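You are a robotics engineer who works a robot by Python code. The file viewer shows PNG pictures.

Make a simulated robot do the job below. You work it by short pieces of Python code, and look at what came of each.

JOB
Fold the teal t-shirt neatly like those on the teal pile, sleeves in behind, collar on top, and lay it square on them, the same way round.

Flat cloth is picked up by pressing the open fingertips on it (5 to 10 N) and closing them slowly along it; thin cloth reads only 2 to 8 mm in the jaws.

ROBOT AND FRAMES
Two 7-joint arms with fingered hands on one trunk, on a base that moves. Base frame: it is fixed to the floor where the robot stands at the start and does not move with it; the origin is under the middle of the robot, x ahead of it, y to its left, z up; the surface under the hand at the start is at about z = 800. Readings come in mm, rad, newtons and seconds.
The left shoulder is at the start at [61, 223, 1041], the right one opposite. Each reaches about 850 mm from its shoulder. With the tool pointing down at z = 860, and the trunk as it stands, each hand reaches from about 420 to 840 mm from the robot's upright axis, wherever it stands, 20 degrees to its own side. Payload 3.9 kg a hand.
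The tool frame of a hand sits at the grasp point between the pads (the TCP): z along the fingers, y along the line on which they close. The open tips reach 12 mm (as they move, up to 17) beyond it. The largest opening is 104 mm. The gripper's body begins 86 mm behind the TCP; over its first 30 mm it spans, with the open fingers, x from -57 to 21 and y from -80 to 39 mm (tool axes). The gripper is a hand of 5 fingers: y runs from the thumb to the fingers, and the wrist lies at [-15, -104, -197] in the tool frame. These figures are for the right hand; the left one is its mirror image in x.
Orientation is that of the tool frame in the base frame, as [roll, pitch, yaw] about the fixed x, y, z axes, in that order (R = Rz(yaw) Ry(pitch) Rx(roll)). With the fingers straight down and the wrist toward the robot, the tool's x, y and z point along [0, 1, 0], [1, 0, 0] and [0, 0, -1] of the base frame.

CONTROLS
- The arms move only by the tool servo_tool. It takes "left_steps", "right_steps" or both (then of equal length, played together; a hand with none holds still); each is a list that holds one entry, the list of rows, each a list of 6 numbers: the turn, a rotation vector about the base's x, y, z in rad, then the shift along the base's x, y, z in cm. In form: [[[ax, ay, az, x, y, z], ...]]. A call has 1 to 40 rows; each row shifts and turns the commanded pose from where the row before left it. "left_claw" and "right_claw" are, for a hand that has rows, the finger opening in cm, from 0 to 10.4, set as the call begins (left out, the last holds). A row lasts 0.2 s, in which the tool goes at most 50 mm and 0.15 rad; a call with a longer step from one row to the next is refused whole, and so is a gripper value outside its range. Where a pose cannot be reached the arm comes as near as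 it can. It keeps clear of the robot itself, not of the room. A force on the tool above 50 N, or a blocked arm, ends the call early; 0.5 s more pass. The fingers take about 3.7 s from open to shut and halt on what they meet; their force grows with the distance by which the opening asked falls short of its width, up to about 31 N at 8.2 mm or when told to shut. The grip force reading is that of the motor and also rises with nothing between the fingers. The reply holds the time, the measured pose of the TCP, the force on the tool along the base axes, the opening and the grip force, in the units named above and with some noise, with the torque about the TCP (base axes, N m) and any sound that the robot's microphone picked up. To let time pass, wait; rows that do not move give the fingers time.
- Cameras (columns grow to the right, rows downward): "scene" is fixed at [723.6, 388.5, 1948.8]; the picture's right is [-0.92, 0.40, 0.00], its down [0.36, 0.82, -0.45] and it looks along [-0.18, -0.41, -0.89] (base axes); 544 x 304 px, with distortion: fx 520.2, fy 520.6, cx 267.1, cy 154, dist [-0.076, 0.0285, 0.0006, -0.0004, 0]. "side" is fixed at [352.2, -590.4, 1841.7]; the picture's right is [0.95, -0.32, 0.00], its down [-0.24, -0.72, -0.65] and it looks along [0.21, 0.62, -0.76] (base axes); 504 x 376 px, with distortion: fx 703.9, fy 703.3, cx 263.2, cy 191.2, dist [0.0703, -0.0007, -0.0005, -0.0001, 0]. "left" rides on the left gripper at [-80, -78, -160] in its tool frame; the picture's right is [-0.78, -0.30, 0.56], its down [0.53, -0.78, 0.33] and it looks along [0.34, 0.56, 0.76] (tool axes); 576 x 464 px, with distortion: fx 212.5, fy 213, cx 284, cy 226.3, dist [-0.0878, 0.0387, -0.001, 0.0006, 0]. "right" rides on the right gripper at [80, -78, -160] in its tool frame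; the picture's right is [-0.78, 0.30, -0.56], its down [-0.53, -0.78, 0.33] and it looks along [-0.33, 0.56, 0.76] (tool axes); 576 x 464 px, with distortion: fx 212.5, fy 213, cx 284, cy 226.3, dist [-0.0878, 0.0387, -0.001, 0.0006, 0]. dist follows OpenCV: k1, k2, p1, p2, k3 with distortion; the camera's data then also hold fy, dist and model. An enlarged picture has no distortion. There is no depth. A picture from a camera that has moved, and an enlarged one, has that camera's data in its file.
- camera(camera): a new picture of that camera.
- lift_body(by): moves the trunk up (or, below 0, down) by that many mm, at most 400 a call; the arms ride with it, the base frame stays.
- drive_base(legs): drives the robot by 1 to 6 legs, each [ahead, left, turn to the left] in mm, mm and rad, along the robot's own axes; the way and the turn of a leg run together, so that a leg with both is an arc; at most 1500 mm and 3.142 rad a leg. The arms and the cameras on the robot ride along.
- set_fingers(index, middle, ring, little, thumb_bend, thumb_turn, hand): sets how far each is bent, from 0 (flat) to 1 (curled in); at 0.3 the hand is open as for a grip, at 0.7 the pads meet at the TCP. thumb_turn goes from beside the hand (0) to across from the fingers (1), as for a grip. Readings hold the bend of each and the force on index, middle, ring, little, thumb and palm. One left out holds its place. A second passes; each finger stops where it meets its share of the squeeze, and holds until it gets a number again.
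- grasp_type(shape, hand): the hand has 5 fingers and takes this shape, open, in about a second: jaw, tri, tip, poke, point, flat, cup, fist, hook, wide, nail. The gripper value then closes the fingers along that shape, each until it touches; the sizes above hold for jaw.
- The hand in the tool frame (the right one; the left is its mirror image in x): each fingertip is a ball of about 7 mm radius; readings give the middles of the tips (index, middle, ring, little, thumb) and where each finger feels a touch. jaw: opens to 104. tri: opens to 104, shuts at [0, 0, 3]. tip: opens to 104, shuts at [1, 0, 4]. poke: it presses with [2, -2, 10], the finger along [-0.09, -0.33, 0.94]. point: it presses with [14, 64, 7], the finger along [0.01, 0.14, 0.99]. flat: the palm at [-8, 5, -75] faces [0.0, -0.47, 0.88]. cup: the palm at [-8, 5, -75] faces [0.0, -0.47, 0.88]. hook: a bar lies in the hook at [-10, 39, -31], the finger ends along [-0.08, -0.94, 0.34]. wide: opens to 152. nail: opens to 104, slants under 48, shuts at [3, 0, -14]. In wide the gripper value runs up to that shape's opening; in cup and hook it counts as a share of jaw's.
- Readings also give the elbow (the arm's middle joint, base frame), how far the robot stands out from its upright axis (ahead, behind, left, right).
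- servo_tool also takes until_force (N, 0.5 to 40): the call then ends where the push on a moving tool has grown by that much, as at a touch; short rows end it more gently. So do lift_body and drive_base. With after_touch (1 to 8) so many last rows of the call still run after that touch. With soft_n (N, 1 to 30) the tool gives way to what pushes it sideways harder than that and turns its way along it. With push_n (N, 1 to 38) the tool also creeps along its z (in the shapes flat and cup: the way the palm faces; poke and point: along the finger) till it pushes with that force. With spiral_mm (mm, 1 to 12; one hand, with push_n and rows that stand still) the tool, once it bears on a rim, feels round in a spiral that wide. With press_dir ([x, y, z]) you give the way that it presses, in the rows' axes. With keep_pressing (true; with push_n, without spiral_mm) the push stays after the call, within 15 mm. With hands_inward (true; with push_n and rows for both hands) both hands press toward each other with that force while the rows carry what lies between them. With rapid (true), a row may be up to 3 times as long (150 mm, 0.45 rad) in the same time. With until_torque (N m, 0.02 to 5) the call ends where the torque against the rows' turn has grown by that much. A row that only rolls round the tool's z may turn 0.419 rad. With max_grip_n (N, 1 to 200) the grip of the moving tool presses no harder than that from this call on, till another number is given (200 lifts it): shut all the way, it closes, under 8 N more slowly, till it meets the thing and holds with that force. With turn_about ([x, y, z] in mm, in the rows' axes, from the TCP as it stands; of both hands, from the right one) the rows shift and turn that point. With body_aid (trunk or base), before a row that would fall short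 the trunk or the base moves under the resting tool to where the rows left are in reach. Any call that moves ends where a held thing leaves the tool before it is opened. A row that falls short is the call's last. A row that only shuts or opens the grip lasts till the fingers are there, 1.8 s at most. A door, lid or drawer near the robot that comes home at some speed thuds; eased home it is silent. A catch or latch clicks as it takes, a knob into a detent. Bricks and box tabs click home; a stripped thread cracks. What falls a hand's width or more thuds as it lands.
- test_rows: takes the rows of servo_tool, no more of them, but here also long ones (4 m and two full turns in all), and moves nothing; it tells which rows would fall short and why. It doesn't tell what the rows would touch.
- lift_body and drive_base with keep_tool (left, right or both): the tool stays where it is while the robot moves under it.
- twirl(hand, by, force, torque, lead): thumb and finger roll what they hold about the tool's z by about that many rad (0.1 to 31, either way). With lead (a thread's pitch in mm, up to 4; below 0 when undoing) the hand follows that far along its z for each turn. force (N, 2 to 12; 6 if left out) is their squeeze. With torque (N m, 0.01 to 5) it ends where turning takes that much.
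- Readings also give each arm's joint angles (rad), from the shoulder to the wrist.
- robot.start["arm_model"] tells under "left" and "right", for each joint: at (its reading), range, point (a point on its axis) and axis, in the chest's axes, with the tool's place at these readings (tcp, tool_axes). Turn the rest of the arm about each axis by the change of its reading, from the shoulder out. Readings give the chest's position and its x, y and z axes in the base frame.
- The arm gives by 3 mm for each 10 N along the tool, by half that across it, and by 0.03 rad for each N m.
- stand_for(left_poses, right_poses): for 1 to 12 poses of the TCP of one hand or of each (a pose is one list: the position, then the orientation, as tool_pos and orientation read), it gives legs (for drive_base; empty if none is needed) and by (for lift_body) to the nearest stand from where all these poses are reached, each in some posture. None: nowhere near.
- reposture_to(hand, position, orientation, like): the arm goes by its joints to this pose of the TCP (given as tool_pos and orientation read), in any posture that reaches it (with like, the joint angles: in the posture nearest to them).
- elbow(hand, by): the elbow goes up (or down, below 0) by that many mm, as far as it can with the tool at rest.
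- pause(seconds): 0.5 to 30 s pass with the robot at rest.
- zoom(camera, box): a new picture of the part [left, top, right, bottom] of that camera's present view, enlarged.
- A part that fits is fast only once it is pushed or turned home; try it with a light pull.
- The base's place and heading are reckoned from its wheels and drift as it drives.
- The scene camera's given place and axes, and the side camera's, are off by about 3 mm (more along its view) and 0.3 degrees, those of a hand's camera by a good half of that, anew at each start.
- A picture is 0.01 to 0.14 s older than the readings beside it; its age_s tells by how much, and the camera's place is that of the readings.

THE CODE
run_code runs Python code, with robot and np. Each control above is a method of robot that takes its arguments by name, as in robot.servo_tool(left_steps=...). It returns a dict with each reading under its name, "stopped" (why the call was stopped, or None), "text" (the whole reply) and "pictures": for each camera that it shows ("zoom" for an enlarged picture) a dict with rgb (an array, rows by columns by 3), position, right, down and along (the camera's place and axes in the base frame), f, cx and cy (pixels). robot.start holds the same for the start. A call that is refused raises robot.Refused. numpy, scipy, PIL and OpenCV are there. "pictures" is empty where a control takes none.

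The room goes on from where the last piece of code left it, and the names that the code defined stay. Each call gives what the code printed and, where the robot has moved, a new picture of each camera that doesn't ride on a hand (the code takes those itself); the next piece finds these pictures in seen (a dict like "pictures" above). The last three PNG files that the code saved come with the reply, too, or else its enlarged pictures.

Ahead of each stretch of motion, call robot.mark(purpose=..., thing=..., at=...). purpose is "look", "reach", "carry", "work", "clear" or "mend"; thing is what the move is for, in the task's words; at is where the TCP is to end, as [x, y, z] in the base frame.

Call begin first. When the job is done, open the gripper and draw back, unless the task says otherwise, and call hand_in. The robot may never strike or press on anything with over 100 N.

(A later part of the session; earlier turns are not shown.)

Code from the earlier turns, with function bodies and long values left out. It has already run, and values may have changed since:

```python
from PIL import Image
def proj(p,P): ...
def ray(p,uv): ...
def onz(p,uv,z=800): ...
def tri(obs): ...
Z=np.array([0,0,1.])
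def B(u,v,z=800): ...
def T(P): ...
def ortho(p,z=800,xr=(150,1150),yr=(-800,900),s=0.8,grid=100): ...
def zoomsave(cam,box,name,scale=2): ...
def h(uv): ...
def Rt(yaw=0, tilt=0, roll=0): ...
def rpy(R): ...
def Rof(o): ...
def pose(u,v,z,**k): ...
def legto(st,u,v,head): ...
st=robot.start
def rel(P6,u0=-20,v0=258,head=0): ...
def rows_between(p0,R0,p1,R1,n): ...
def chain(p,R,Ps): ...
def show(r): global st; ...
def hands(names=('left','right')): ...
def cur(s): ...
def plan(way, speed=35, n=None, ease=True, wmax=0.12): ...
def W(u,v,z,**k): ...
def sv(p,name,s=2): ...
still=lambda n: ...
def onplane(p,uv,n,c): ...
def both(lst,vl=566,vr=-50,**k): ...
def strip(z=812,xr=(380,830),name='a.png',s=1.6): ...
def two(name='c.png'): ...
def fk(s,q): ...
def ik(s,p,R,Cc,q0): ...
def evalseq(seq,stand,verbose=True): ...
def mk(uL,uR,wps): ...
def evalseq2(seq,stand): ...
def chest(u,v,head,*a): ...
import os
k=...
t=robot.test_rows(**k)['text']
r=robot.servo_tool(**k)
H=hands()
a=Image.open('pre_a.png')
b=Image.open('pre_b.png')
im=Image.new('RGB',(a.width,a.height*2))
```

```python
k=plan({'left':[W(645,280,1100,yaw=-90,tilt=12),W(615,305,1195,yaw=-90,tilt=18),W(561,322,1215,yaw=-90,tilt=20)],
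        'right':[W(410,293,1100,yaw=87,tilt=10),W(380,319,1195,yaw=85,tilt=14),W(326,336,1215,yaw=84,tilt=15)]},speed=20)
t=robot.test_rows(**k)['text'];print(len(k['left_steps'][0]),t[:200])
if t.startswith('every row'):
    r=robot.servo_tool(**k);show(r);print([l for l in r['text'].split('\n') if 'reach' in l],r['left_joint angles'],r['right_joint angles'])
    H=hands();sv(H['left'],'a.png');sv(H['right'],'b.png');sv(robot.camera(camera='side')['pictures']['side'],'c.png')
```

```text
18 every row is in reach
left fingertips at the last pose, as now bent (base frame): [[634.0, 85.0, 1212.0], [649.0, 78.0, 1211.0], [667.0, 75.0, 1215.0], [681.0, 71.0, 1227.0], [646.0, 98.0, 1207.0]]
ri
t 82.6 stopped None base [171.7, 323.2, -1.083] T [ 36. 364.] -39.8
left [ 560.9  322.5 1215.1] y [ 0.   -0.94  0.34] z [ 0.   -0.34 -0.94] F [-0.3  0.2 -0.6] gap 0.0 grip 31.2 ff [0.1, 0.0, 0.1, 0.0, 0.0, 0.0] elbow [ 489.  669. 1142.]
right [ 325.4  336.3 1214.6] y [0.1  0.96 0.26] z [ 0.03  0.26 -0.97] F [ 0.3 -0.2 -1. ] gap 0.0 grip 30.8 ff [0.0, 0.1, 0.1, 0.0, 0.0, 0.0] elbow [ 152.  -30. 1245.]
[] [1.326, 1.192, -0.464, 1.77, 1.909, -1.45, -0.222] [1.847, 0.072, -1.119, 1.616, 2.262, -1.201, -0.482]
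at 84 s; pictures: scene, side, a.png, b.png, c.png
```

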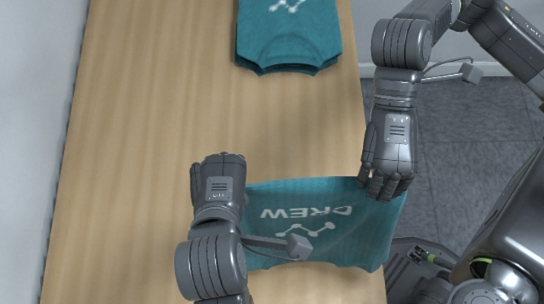

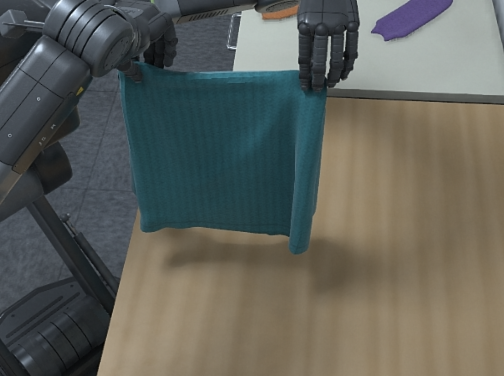

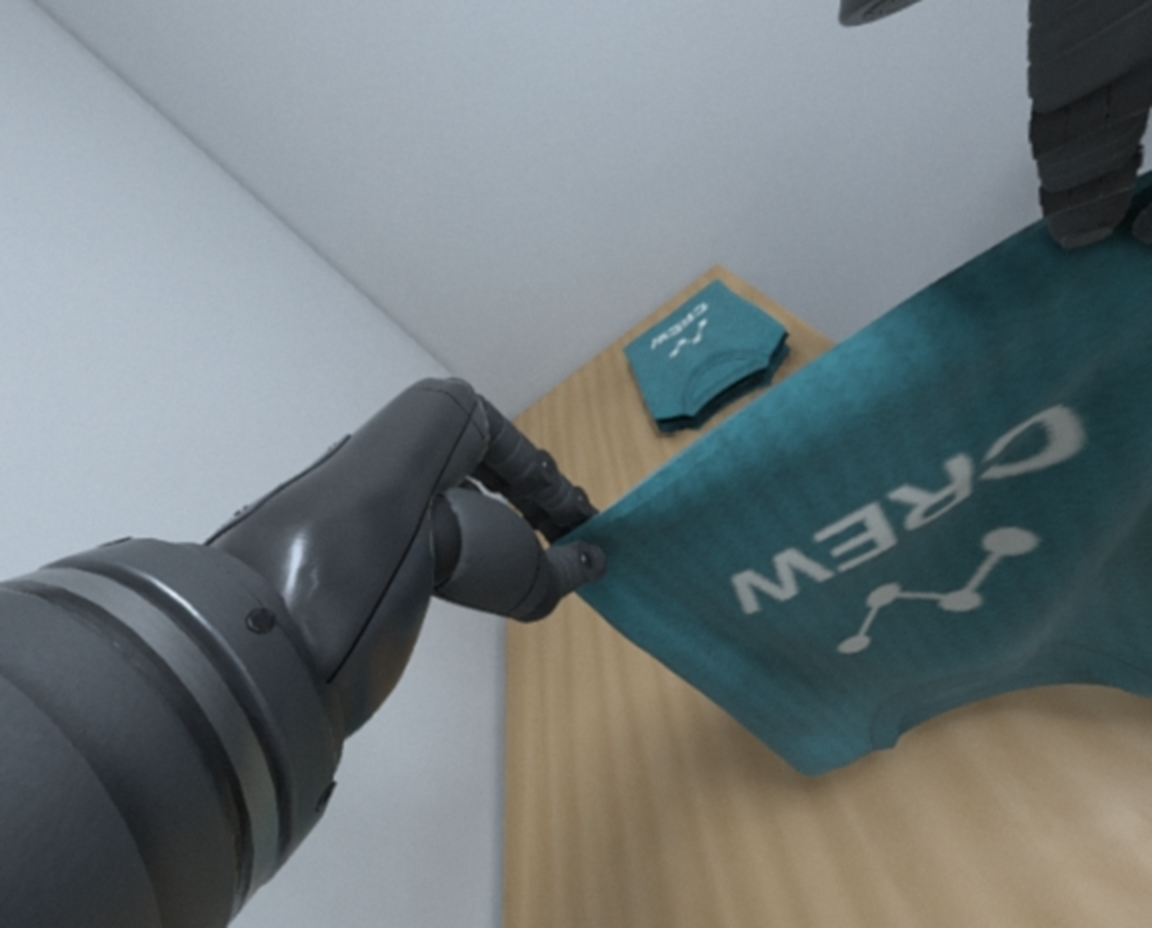

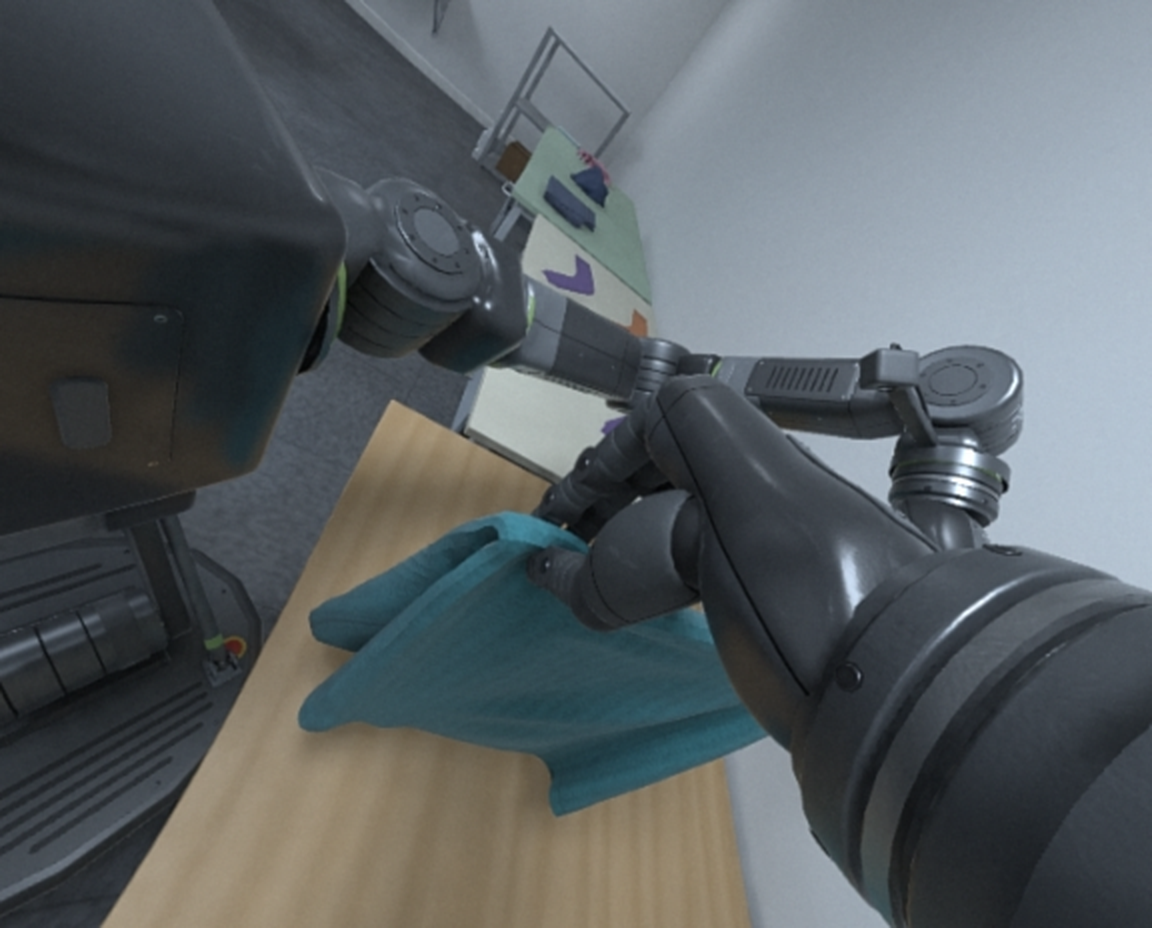

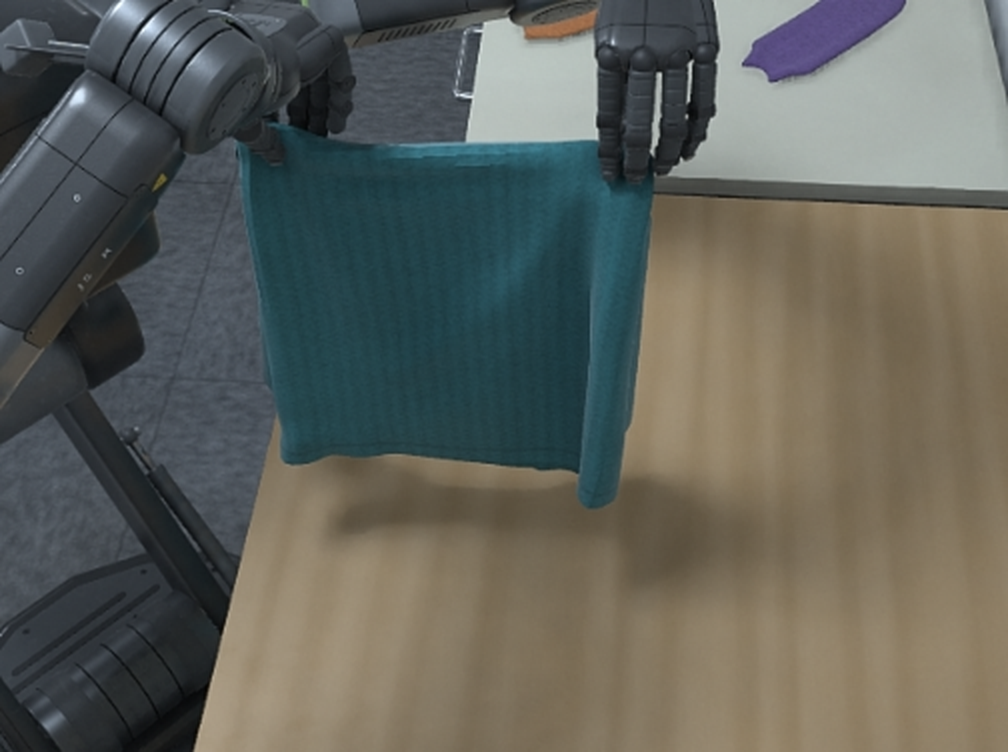

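```python
zs=zoomsave('side',[110,50,350,270],'a.png')
zr2=zoomsave('right',[130,230,400,430],'b.png')
zsc=zoomsave('scene',[200,150,420,290],'c.png')
```

```text
at 84 s; pictures: a.png, b.png, c.png
```

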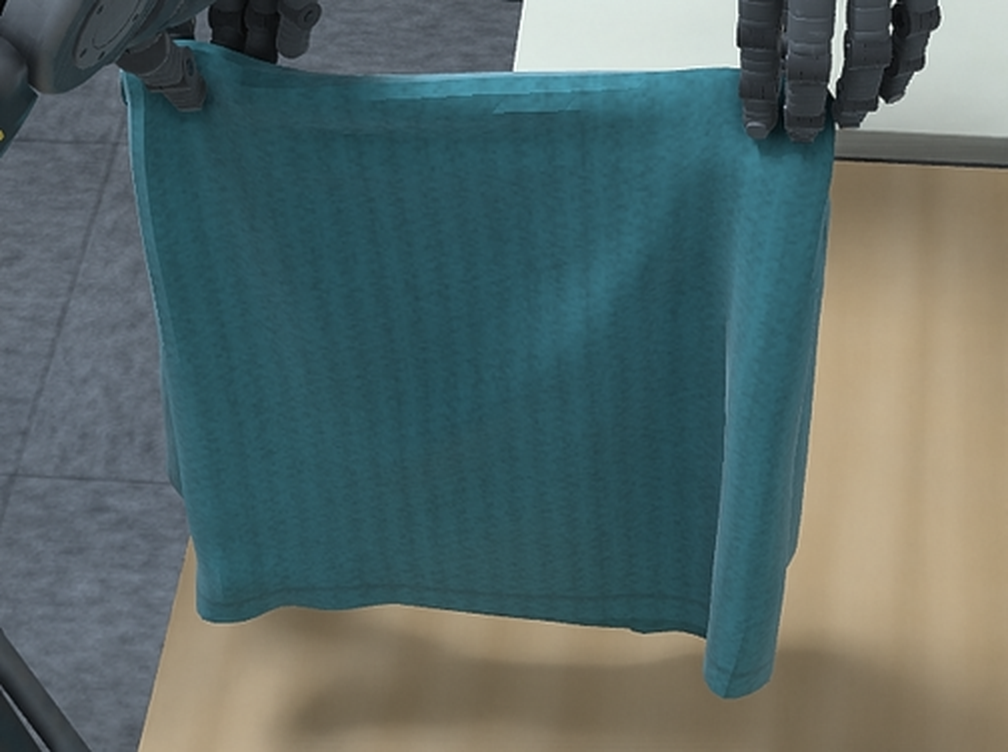

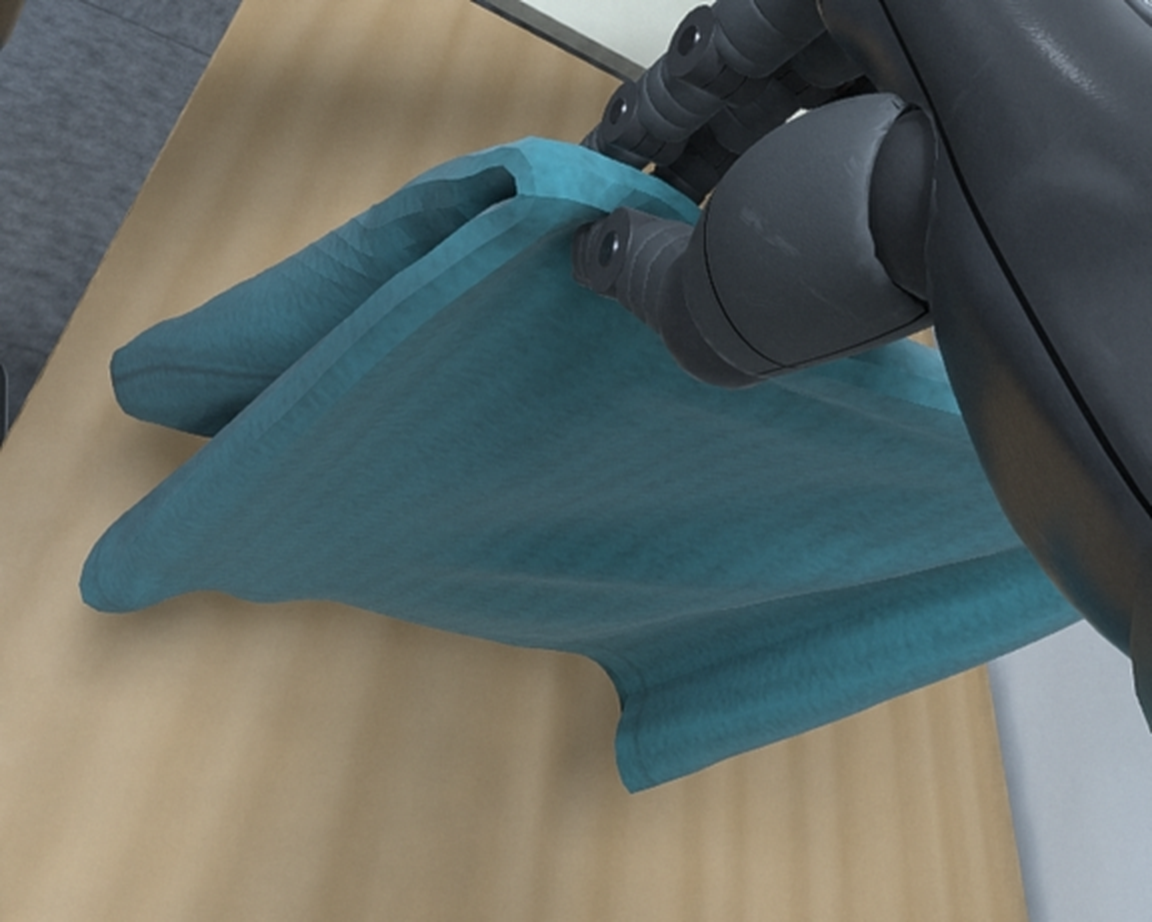

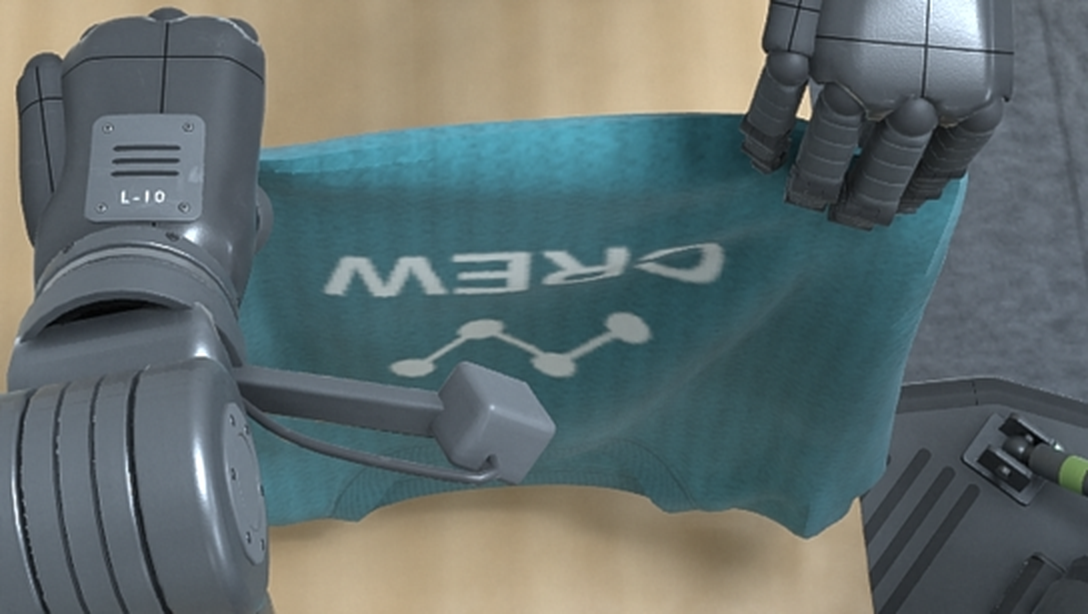

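```python
for name,obs in {
 'flute tip':[(zr2,h((632,793))),(zs,h((728,698)))],
 'flute root':[(zr2,h((592,657))),(zs,h((706,637)))],
 'hem mid':[(zr2,h((335,600))),(zs,h((395,603)))],
 'hem near':[(zr2,h((100,609))),(zs,h((215,621)))],
 'neck far':[(H['left'],h((893,748))),(zsc,h((358,520)))],
 'shoulder near':[(zr2,h((115,380))),(zsc,h((808,538)))],
 'dot1':[(H['left'],h((853,643))),(zsc,h((413,368)))],
 'dot4':[(H['left'],h((1011,541))),(zsc,h((627,327)))],
 }.items():
    X,e=tri(obs);print(name,T(X).round(),e)
print('far shoulder',T(onplane(H['left'],h((812,774)),Z,890)).round())
```

```text
flute tip [556. 250. 915.] [array([ 1.1, -1.3]), array([-1. ,  1.2])]
flute root [543. 302. 891.] [array([ 1.7, -1.7]), array([-1.4,  1.9])]
hem mid [392. 300. 910.] [array([-0.1, -0.1]), array([0. , 0.1])]
hem near [305. 284. 908.] [array([ 1.6, -0.8]), array([-0.9,  0.6])]
neck far [514. 366. 873.] [array([-1. , -0.5]), array([0.9, 1. ])]
shoulder near [286. 376. 843.] [array([5.8, 6.6]), array([8.3, 4. ])]
dot1 [ 491.  339. 1023.] [array([-0.1, -0.3]), array([-0.1,  0.5])]
dot4 [ 408.  348. 1095.] [array([-1.7, -0.8]), array([0.6, 1.4])]
far shoulder [577. 372. 890.]
at 84 s; pictures: none, as the robot has not moved
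```

```python
lay={'left':[W(561,-160,1200,yaw=-88,tilt=8),W(561,-300,1065,yaw=-90,tilt=3),W(561,-540,868,yaw=-90,tilt=0)],'right':[W(327,-160,1200,yaw=85,tilt=15),W(327,-300,1065,yaw=87,tilt=10),W(327,-526,868,yaw=88,tilt=0)]}
for v0 in (-105,-120,-135): print(v0,evalseq2(lay,(36,v0,-39.8)))
evalseq(lay,(36,-120,-39.8))
robot.mark(purpose='carry',thing='folded teal t-shirt to the teal pile',at=[float(a) for a in B(561,-540,868)])
leg=legto(st,36,-118,-39.8);leg[2]=0.0;print(leg)
r=robot.drive_base(legs=[leg]);show(r);print([l for l in r['text'].split('\n') if not l.startswith(('left_','right_'))])
H=hands();sv(H['left'],'a.png');sv(H['right'],'b.png')
```

```text
-105 (np.float64(0.0), np.float64(0.39), -586)
-120 (np.float64(0.0), np.float64(0.45), -601)
-135 (np.float64(0.0), np.float64(0.42), -616)
  left [ 561. -160. 1200.] err 0.0 margin 0.56 q [ 1.85  1.25 -1.13  1.74  1.98 -1.44 -0.21] elb [ 482.  195. 1197.] wr [ 571.  -29. 1381.]
  left [ 561. -300. 1065.] err 0.0 margin 0.8 q [ 1.57  0.94 -1.21  1.69  1.67 -1.21 -0.13] elb [ 520.   96. 1159.] wr [ 576. -185. 1257.]
  left [ 561. -540.  868.] err 0.0 margin 0.49 q [ 1.34  0.08 -1.18  0.63  1.39 -0.96 -0.47] elb [ 448. -161. 1079.] wr [ 576. -436. 1065.]
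  right [ 327. -160. 1200.] err 0.0 margin 0.45 q [ 1.73  0.04 -1.03  1.62  2.15 -1.29 -0.47] elb [ 164. -513. 1208.] wr [ 329. -313. 1363.]
  right [ 327. -300. 1065.] err 0.0 margin 0.6 q [ 1.49  0.35 -1.16  1.69  2.12 -1.41 -0.84] elb [  92. -581. 1130.] wr [ 335. -438. 1241.]
  right [ 327. -526.  868.] err 0.0 margin 0.47 q [ 1.34  0.52 -1.39  1.2   1.98 -1.53 -1.6 ] elb [  37. -601. 1084.] wr [ 338. -631. 1065.]
[308.3232332505002, -370.7219808078988, 0.0]
t 87.1 stopped None base [-1.4, -110.7, -1.097] T [  41. -103.] -40.6
left [ 565.3 -153.2 1214.5] y [-0.01 -0.94  0.33] z [-0.01 -0.33 -0.94] F [-0.5  0.2 -0.7] gap 0.0 grip 31.1 ff [0.0, 0.0, 0.0, 0.0, 0.0, 0.0] elbow [ 497.  196. 1142.]
right [ 330.6 -137.4 1214.6] y [0.11 0.96 0.26] z [ 0.03  0.26 -0.97] F [-0.1 -0.1 -1.3] gap 0.0 grip 31.0 ff [0.0, 0.0, 0.0, 0.1, 0.0, 0.1] elbow [ 152. -501. 1244.]
['clock: 87.1', 'trunk travel left (down, up): [-278.0, 113.0]', 'robot x, y, heading: [-1.4, -110.7, -1.097]', 'stands out: [480.0, 380.0, 600.0, 290.0]', 'chest position: [-7.0, -98.5, 1163.3]', 'chest axes: [[0.4584, -0.8874, -0.0491], [0.8884, 0.459, -0.0017], [0.0241, -0.0429, 0.9988]]']
at 88 s; pictures: scene, side, a.png, b.png
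```

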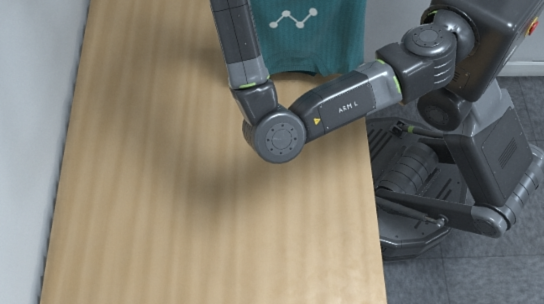

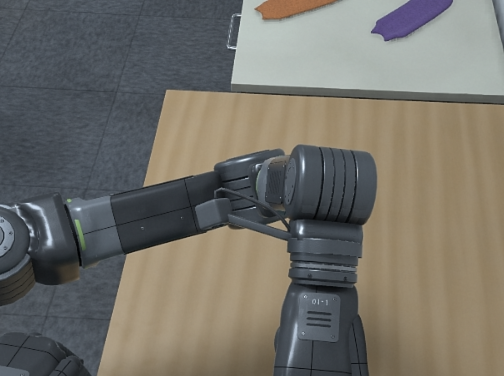

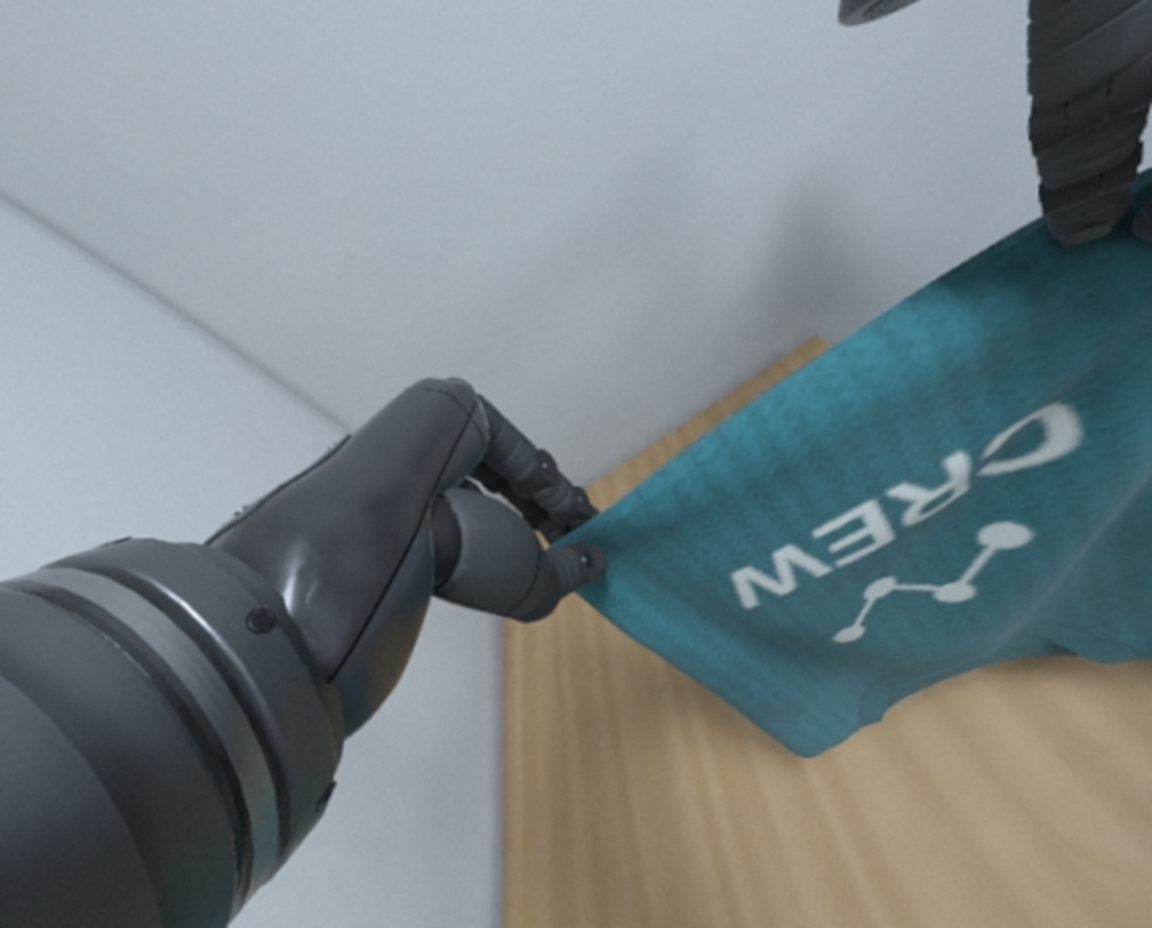

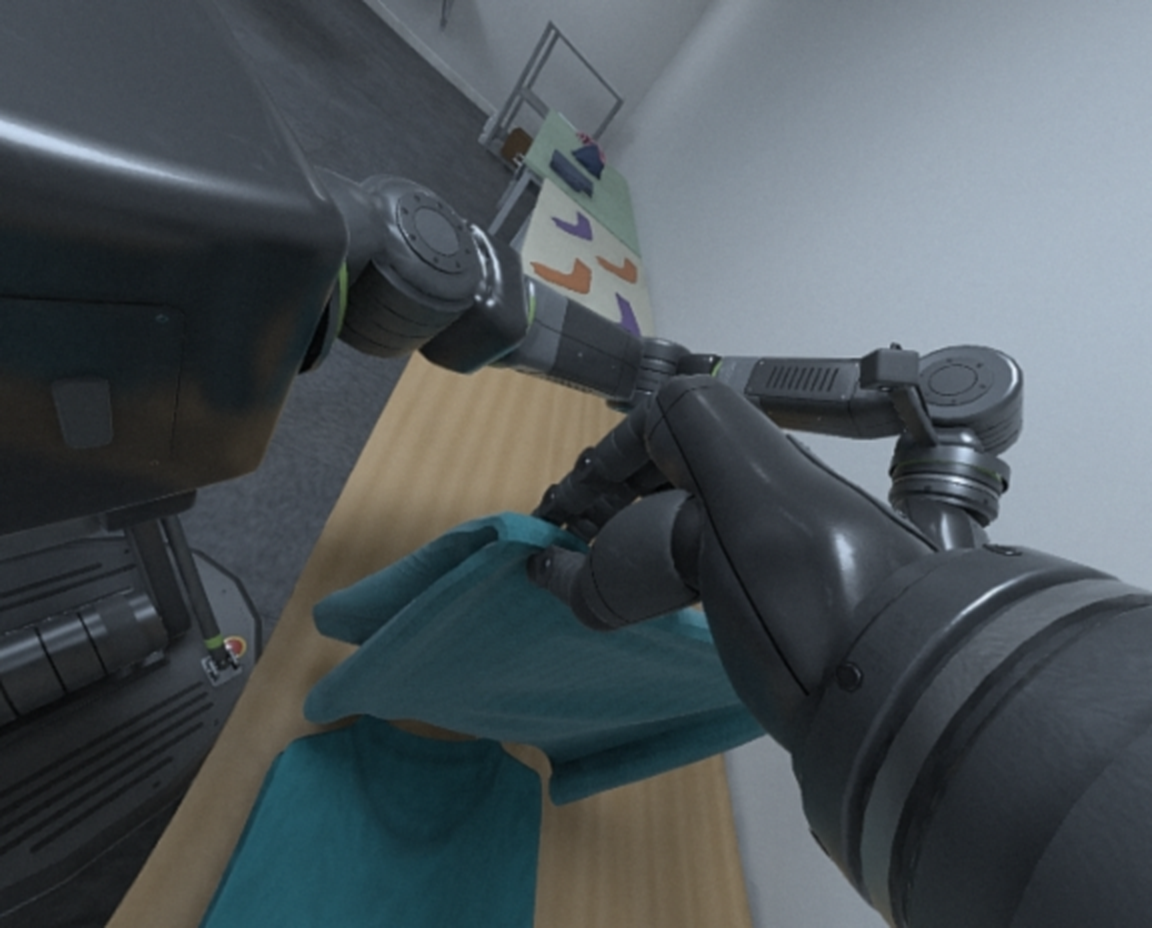

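```python
H=hands()
ortho(H['right'],z=832,xr=(200,700),yr=(-450,0),s=2,grid=50).save('a.png')
ortho(H['right'],z=800,xr=(150,1100),yr=(-500,900),s=0.9,grid=50).save('b.png')
ortho(H['left'],z=800,xr=(150,1100),yr=(-800,200),s=1,grid=50).save('c.png')
evalseq(lay,(41,-103,-40.6))
```

```text
left [ 561. -160. 1200.] err 0.0 margin 0.58 q [ 1.85  1.23 -1.13  1.75  1.96 -1.43 -0.17] elb [ 494.  201. 1199.] wr [ 571.  -29. 1381.]
  left [ 561. -300. 1065.] err 0.0 margin 0.81 q [ 1.58  0.91 -1.22  1.69  1.65 -1.2  -0.09] elb [ 530.   98. 1160.] wr [ 576. -185. 1257.]
  left [ 561. -540.  868.] err 0.0 margin 0.43 q [ 1.36  0.03 -1.18  0.53  1.4  -0.95 -0.5 ] elb [ 442. -165. 1085.] wr [ 576. -436. 1065.]
  right [ 327. -160. 1200.] err 0.0 margin 0.47 q [ 1.71  0.07 -1.02  1.63  2.17 -1.32 -0.49] elb [ 158. -505. 1203.] wr [ 329. -313. 1363.]
  right [ 327. -300. 1065.] err 0.0 margin 0.57 q [ 1.5   0.37 -1.16  1.67  2.14 -1.44 -0.88] elb [  84. -568. 1131.] wr [ 335. -438. 1241.]
  right [ 327. -526.  868.] err 0.0 margin 0.45 q [ 1.35  0.51 -1.4   1.14  1.99 -1.56 -1.65] elb [  40. -583. 1087.] wr [ 338. -631. 1065.]
at 90 s; pictures: a.png, b.png, c.png
```

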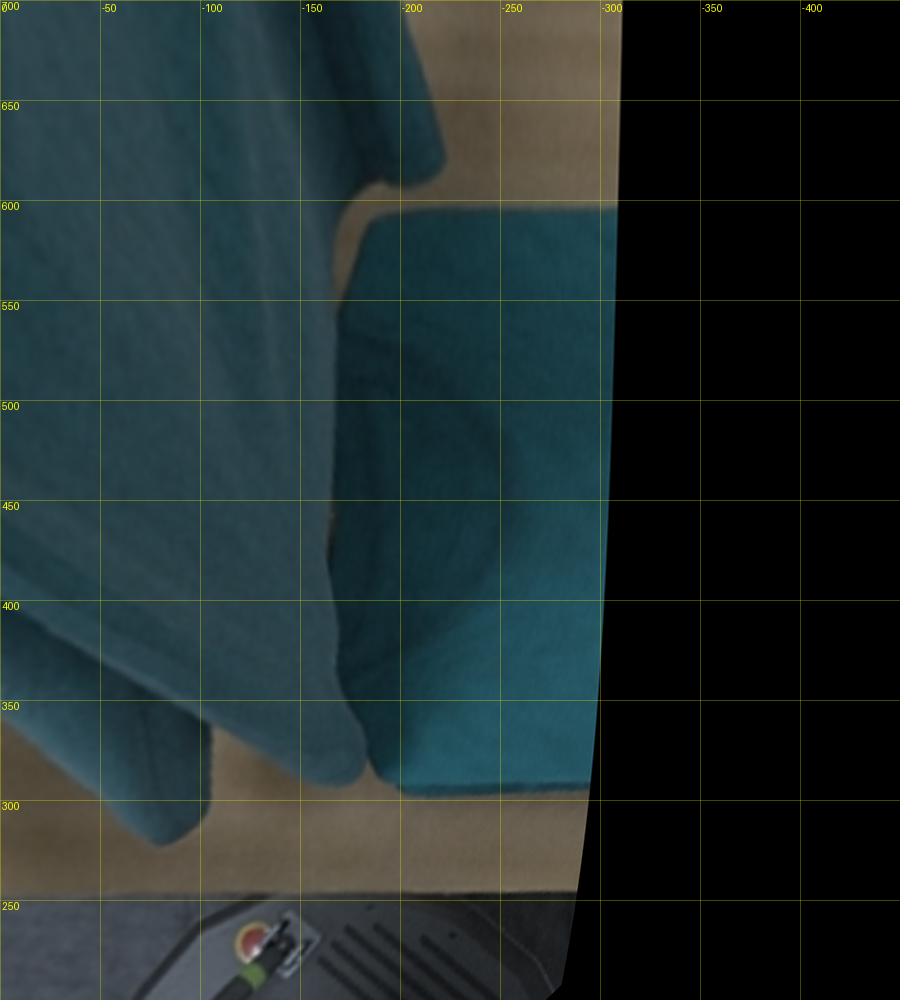

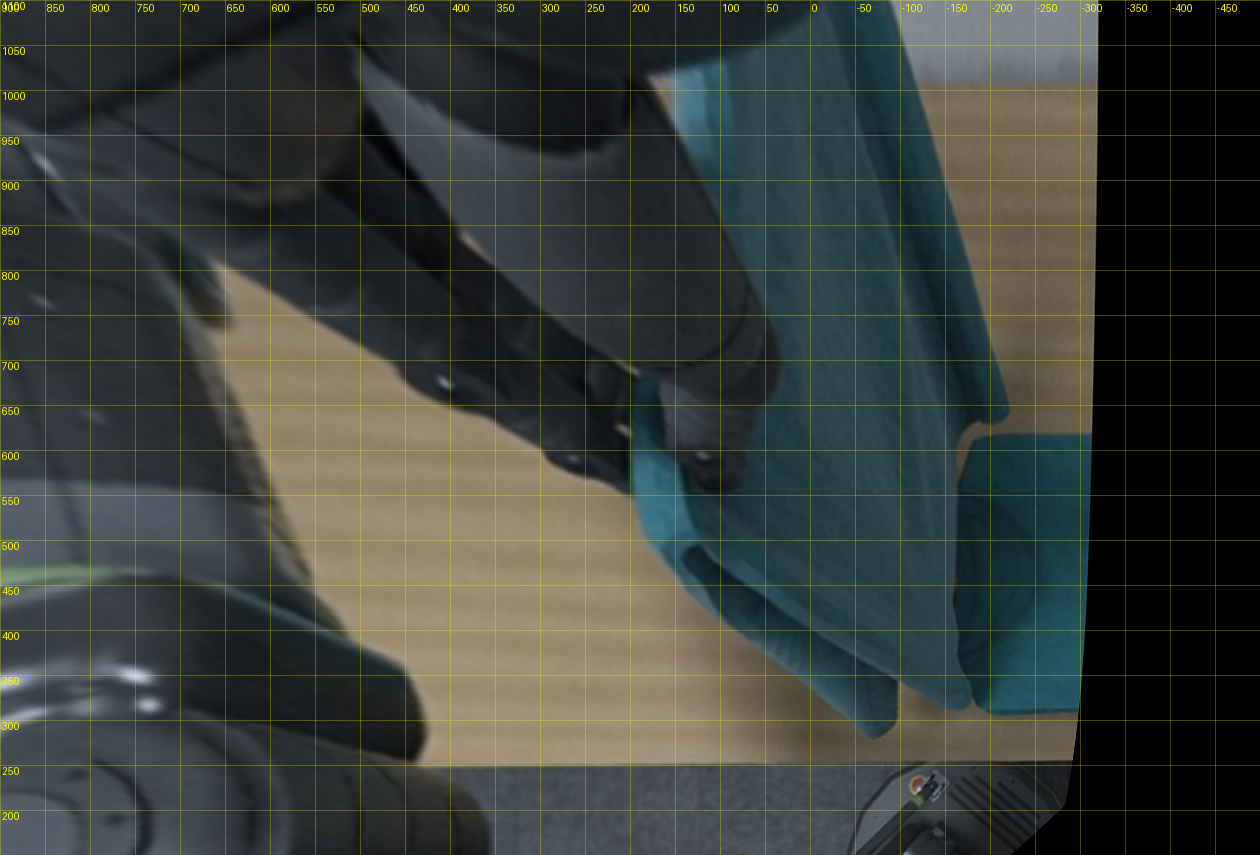

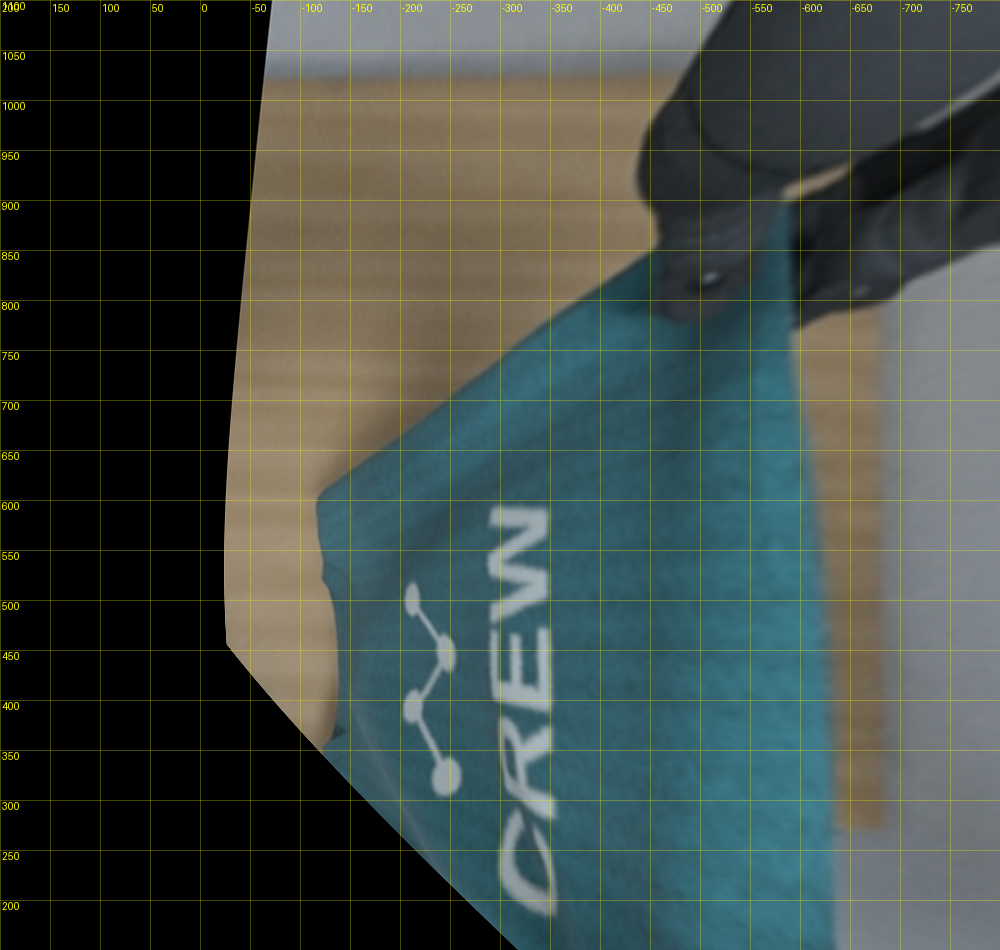

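```python
def LR(v,z,du=0,lag=0,tl=5,tr=10,yl=-90,yr=87):
    return W(567+du,v-7+lag/2,z,yaw=yl,tilt=tl),W(333+du,v+7-lag/2,z,yaw=yr,tilt=tr)
def lr(lst,**k): return plan({'left':[a for a,b in lst],'right':[b for a,b in lst]},**k)
k=lr([LR(-160,1165,15,20,5,12,-85,88),LR(-200,1130,8,20,2,12,-85,90),LR(-262,1092,0,8,0,12,-88,90)],speed=14)
t=robot.test_rows(**k)['text'];print(len(k['left_steps'][0]),t[:200])
if t.startswith('every row'):
    r=robot.servo_tool(**k);show(r);print([l for l in r['text'].split('\n') if 'reach' in l],r['left_joint angles'],r['right_joint angles'])
    H=hands();sv(H['left'],'a.png');sv(H['right'],'b.png');zsc=zoomsave('scene',[205,0,375,96],'c.png')
```

```text
16 every row is in reach
left fingertips at the last pose, as now bent (base frame): [[416.0, -460.0, 1088.0], [432.0, -466.0, 1087.0], [450.0, -469.0, 1092.0], [463.0, -476.0, 1104.0], [429.0, -446.0, 1
t 93.3 stopped None base [-1.4, -110.8, -1.097] T [  41. -103.] -40.6
left [ 566.9 -263.9 1091.8] y [ 0.04 -1.    0.01] z [ 0.01 -0.01 -1.  ] F [-0.3  0.1 -0.2] gap 0.0 grip 31.0 ff [0.0, 0.0, 0.1, 0.0, 0.1, 0.1] elbow [ 527.   86. 1117.]
right [ 333.2 -257.7 1092.1] y [-0.    0.98  0.21] z [ 0.    0.21 -0.98] F [-0.1 -0.  -0.8] gap 0.0 grip 30.6 ff [0.0, 0.0, 0.0, 0.0, 0.0, 0.1] elbow [ 108. -556. 1157.]
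[] [1.361, 0.852, -0.771, 1.71, 1.499, -1.538, -0.065] [1.581, 0.293, -1.197, 1.653, 2.224, -1.377, -0.866]
at 94 s; pictures: scene, side, a.png, b.png, c.png
```

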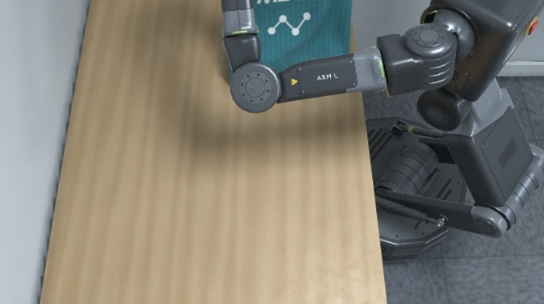

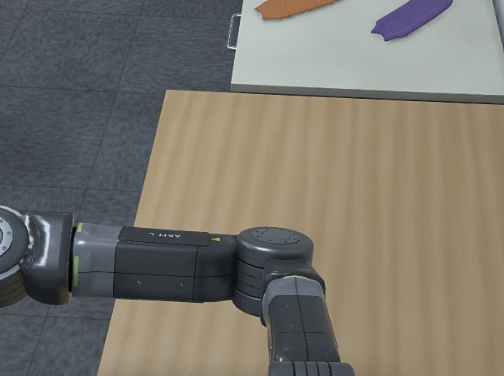

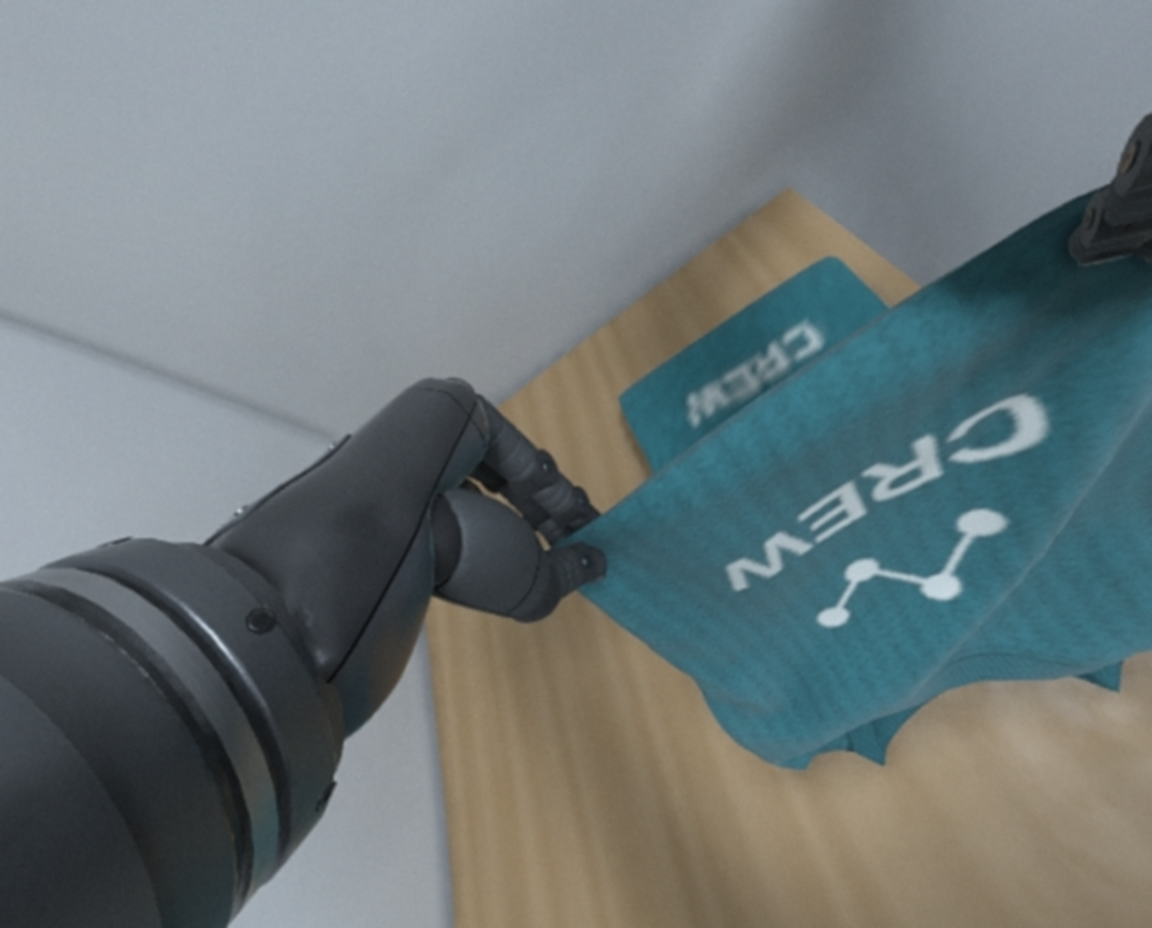

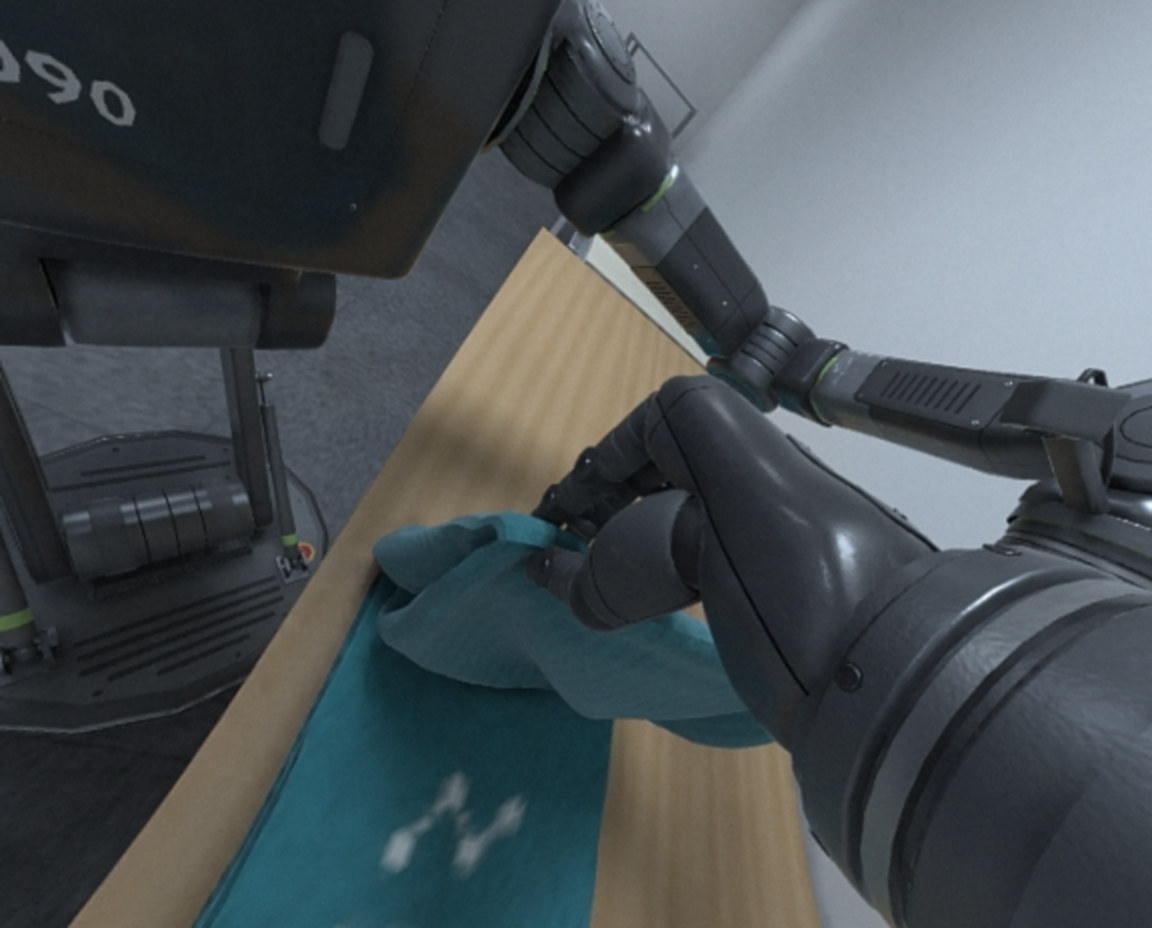

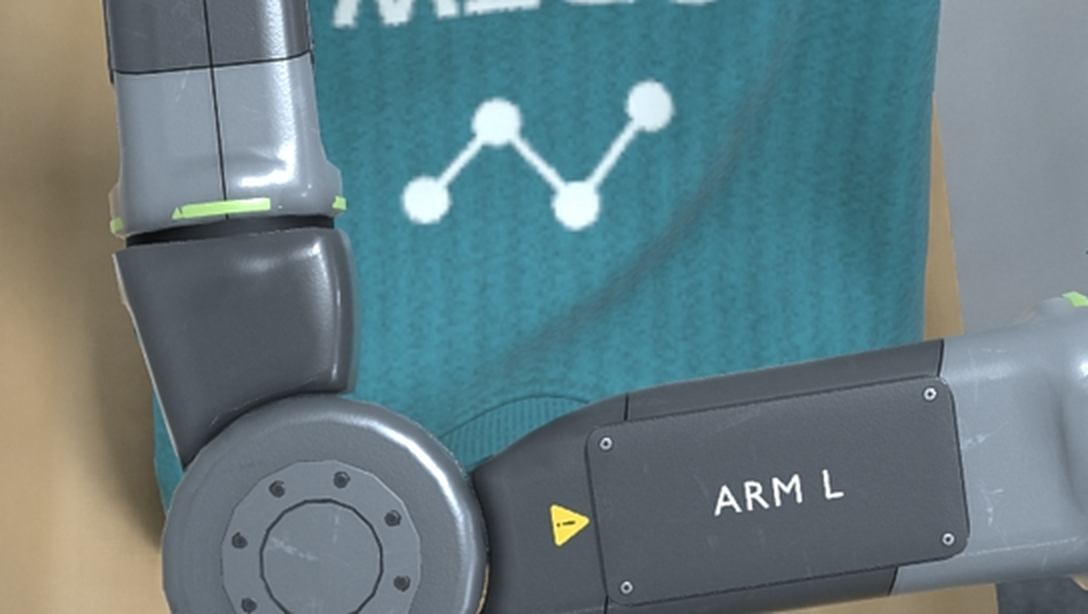

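```python
zr3=zoomsave('right',[170,245,410,400],'a.png')
zl3=zoomsave('left',[320,260,576,410],'b.png')
a=ortho(H['left'],z=835,xr=(250,650),yr=(-620,-380),s=2,grid=50);b=ortho(H['right'],z=835,xr=(250,650),yr=(-460,-100),s=2,grid=50)
im=Image.new('RGB',(a.width+b.width,a.height));im.paste(b,(0,0));im.paste(a,(b.width,0));im.save('c.png')
print('table corner',T(onz(H['left'],h((790,189)),800)).round(),'neck tips',T(onz(H['left'],h((884,764)),802)).round(),T(onz(H['left'],h((1119,690)),802)).round())
```

```text
table corner [ 272. -677.  800.] neck tips [ 525. -105.  802.] [ 380. -121.  802.]
at 94 s; pictures: a.png, b.png, c.png
```

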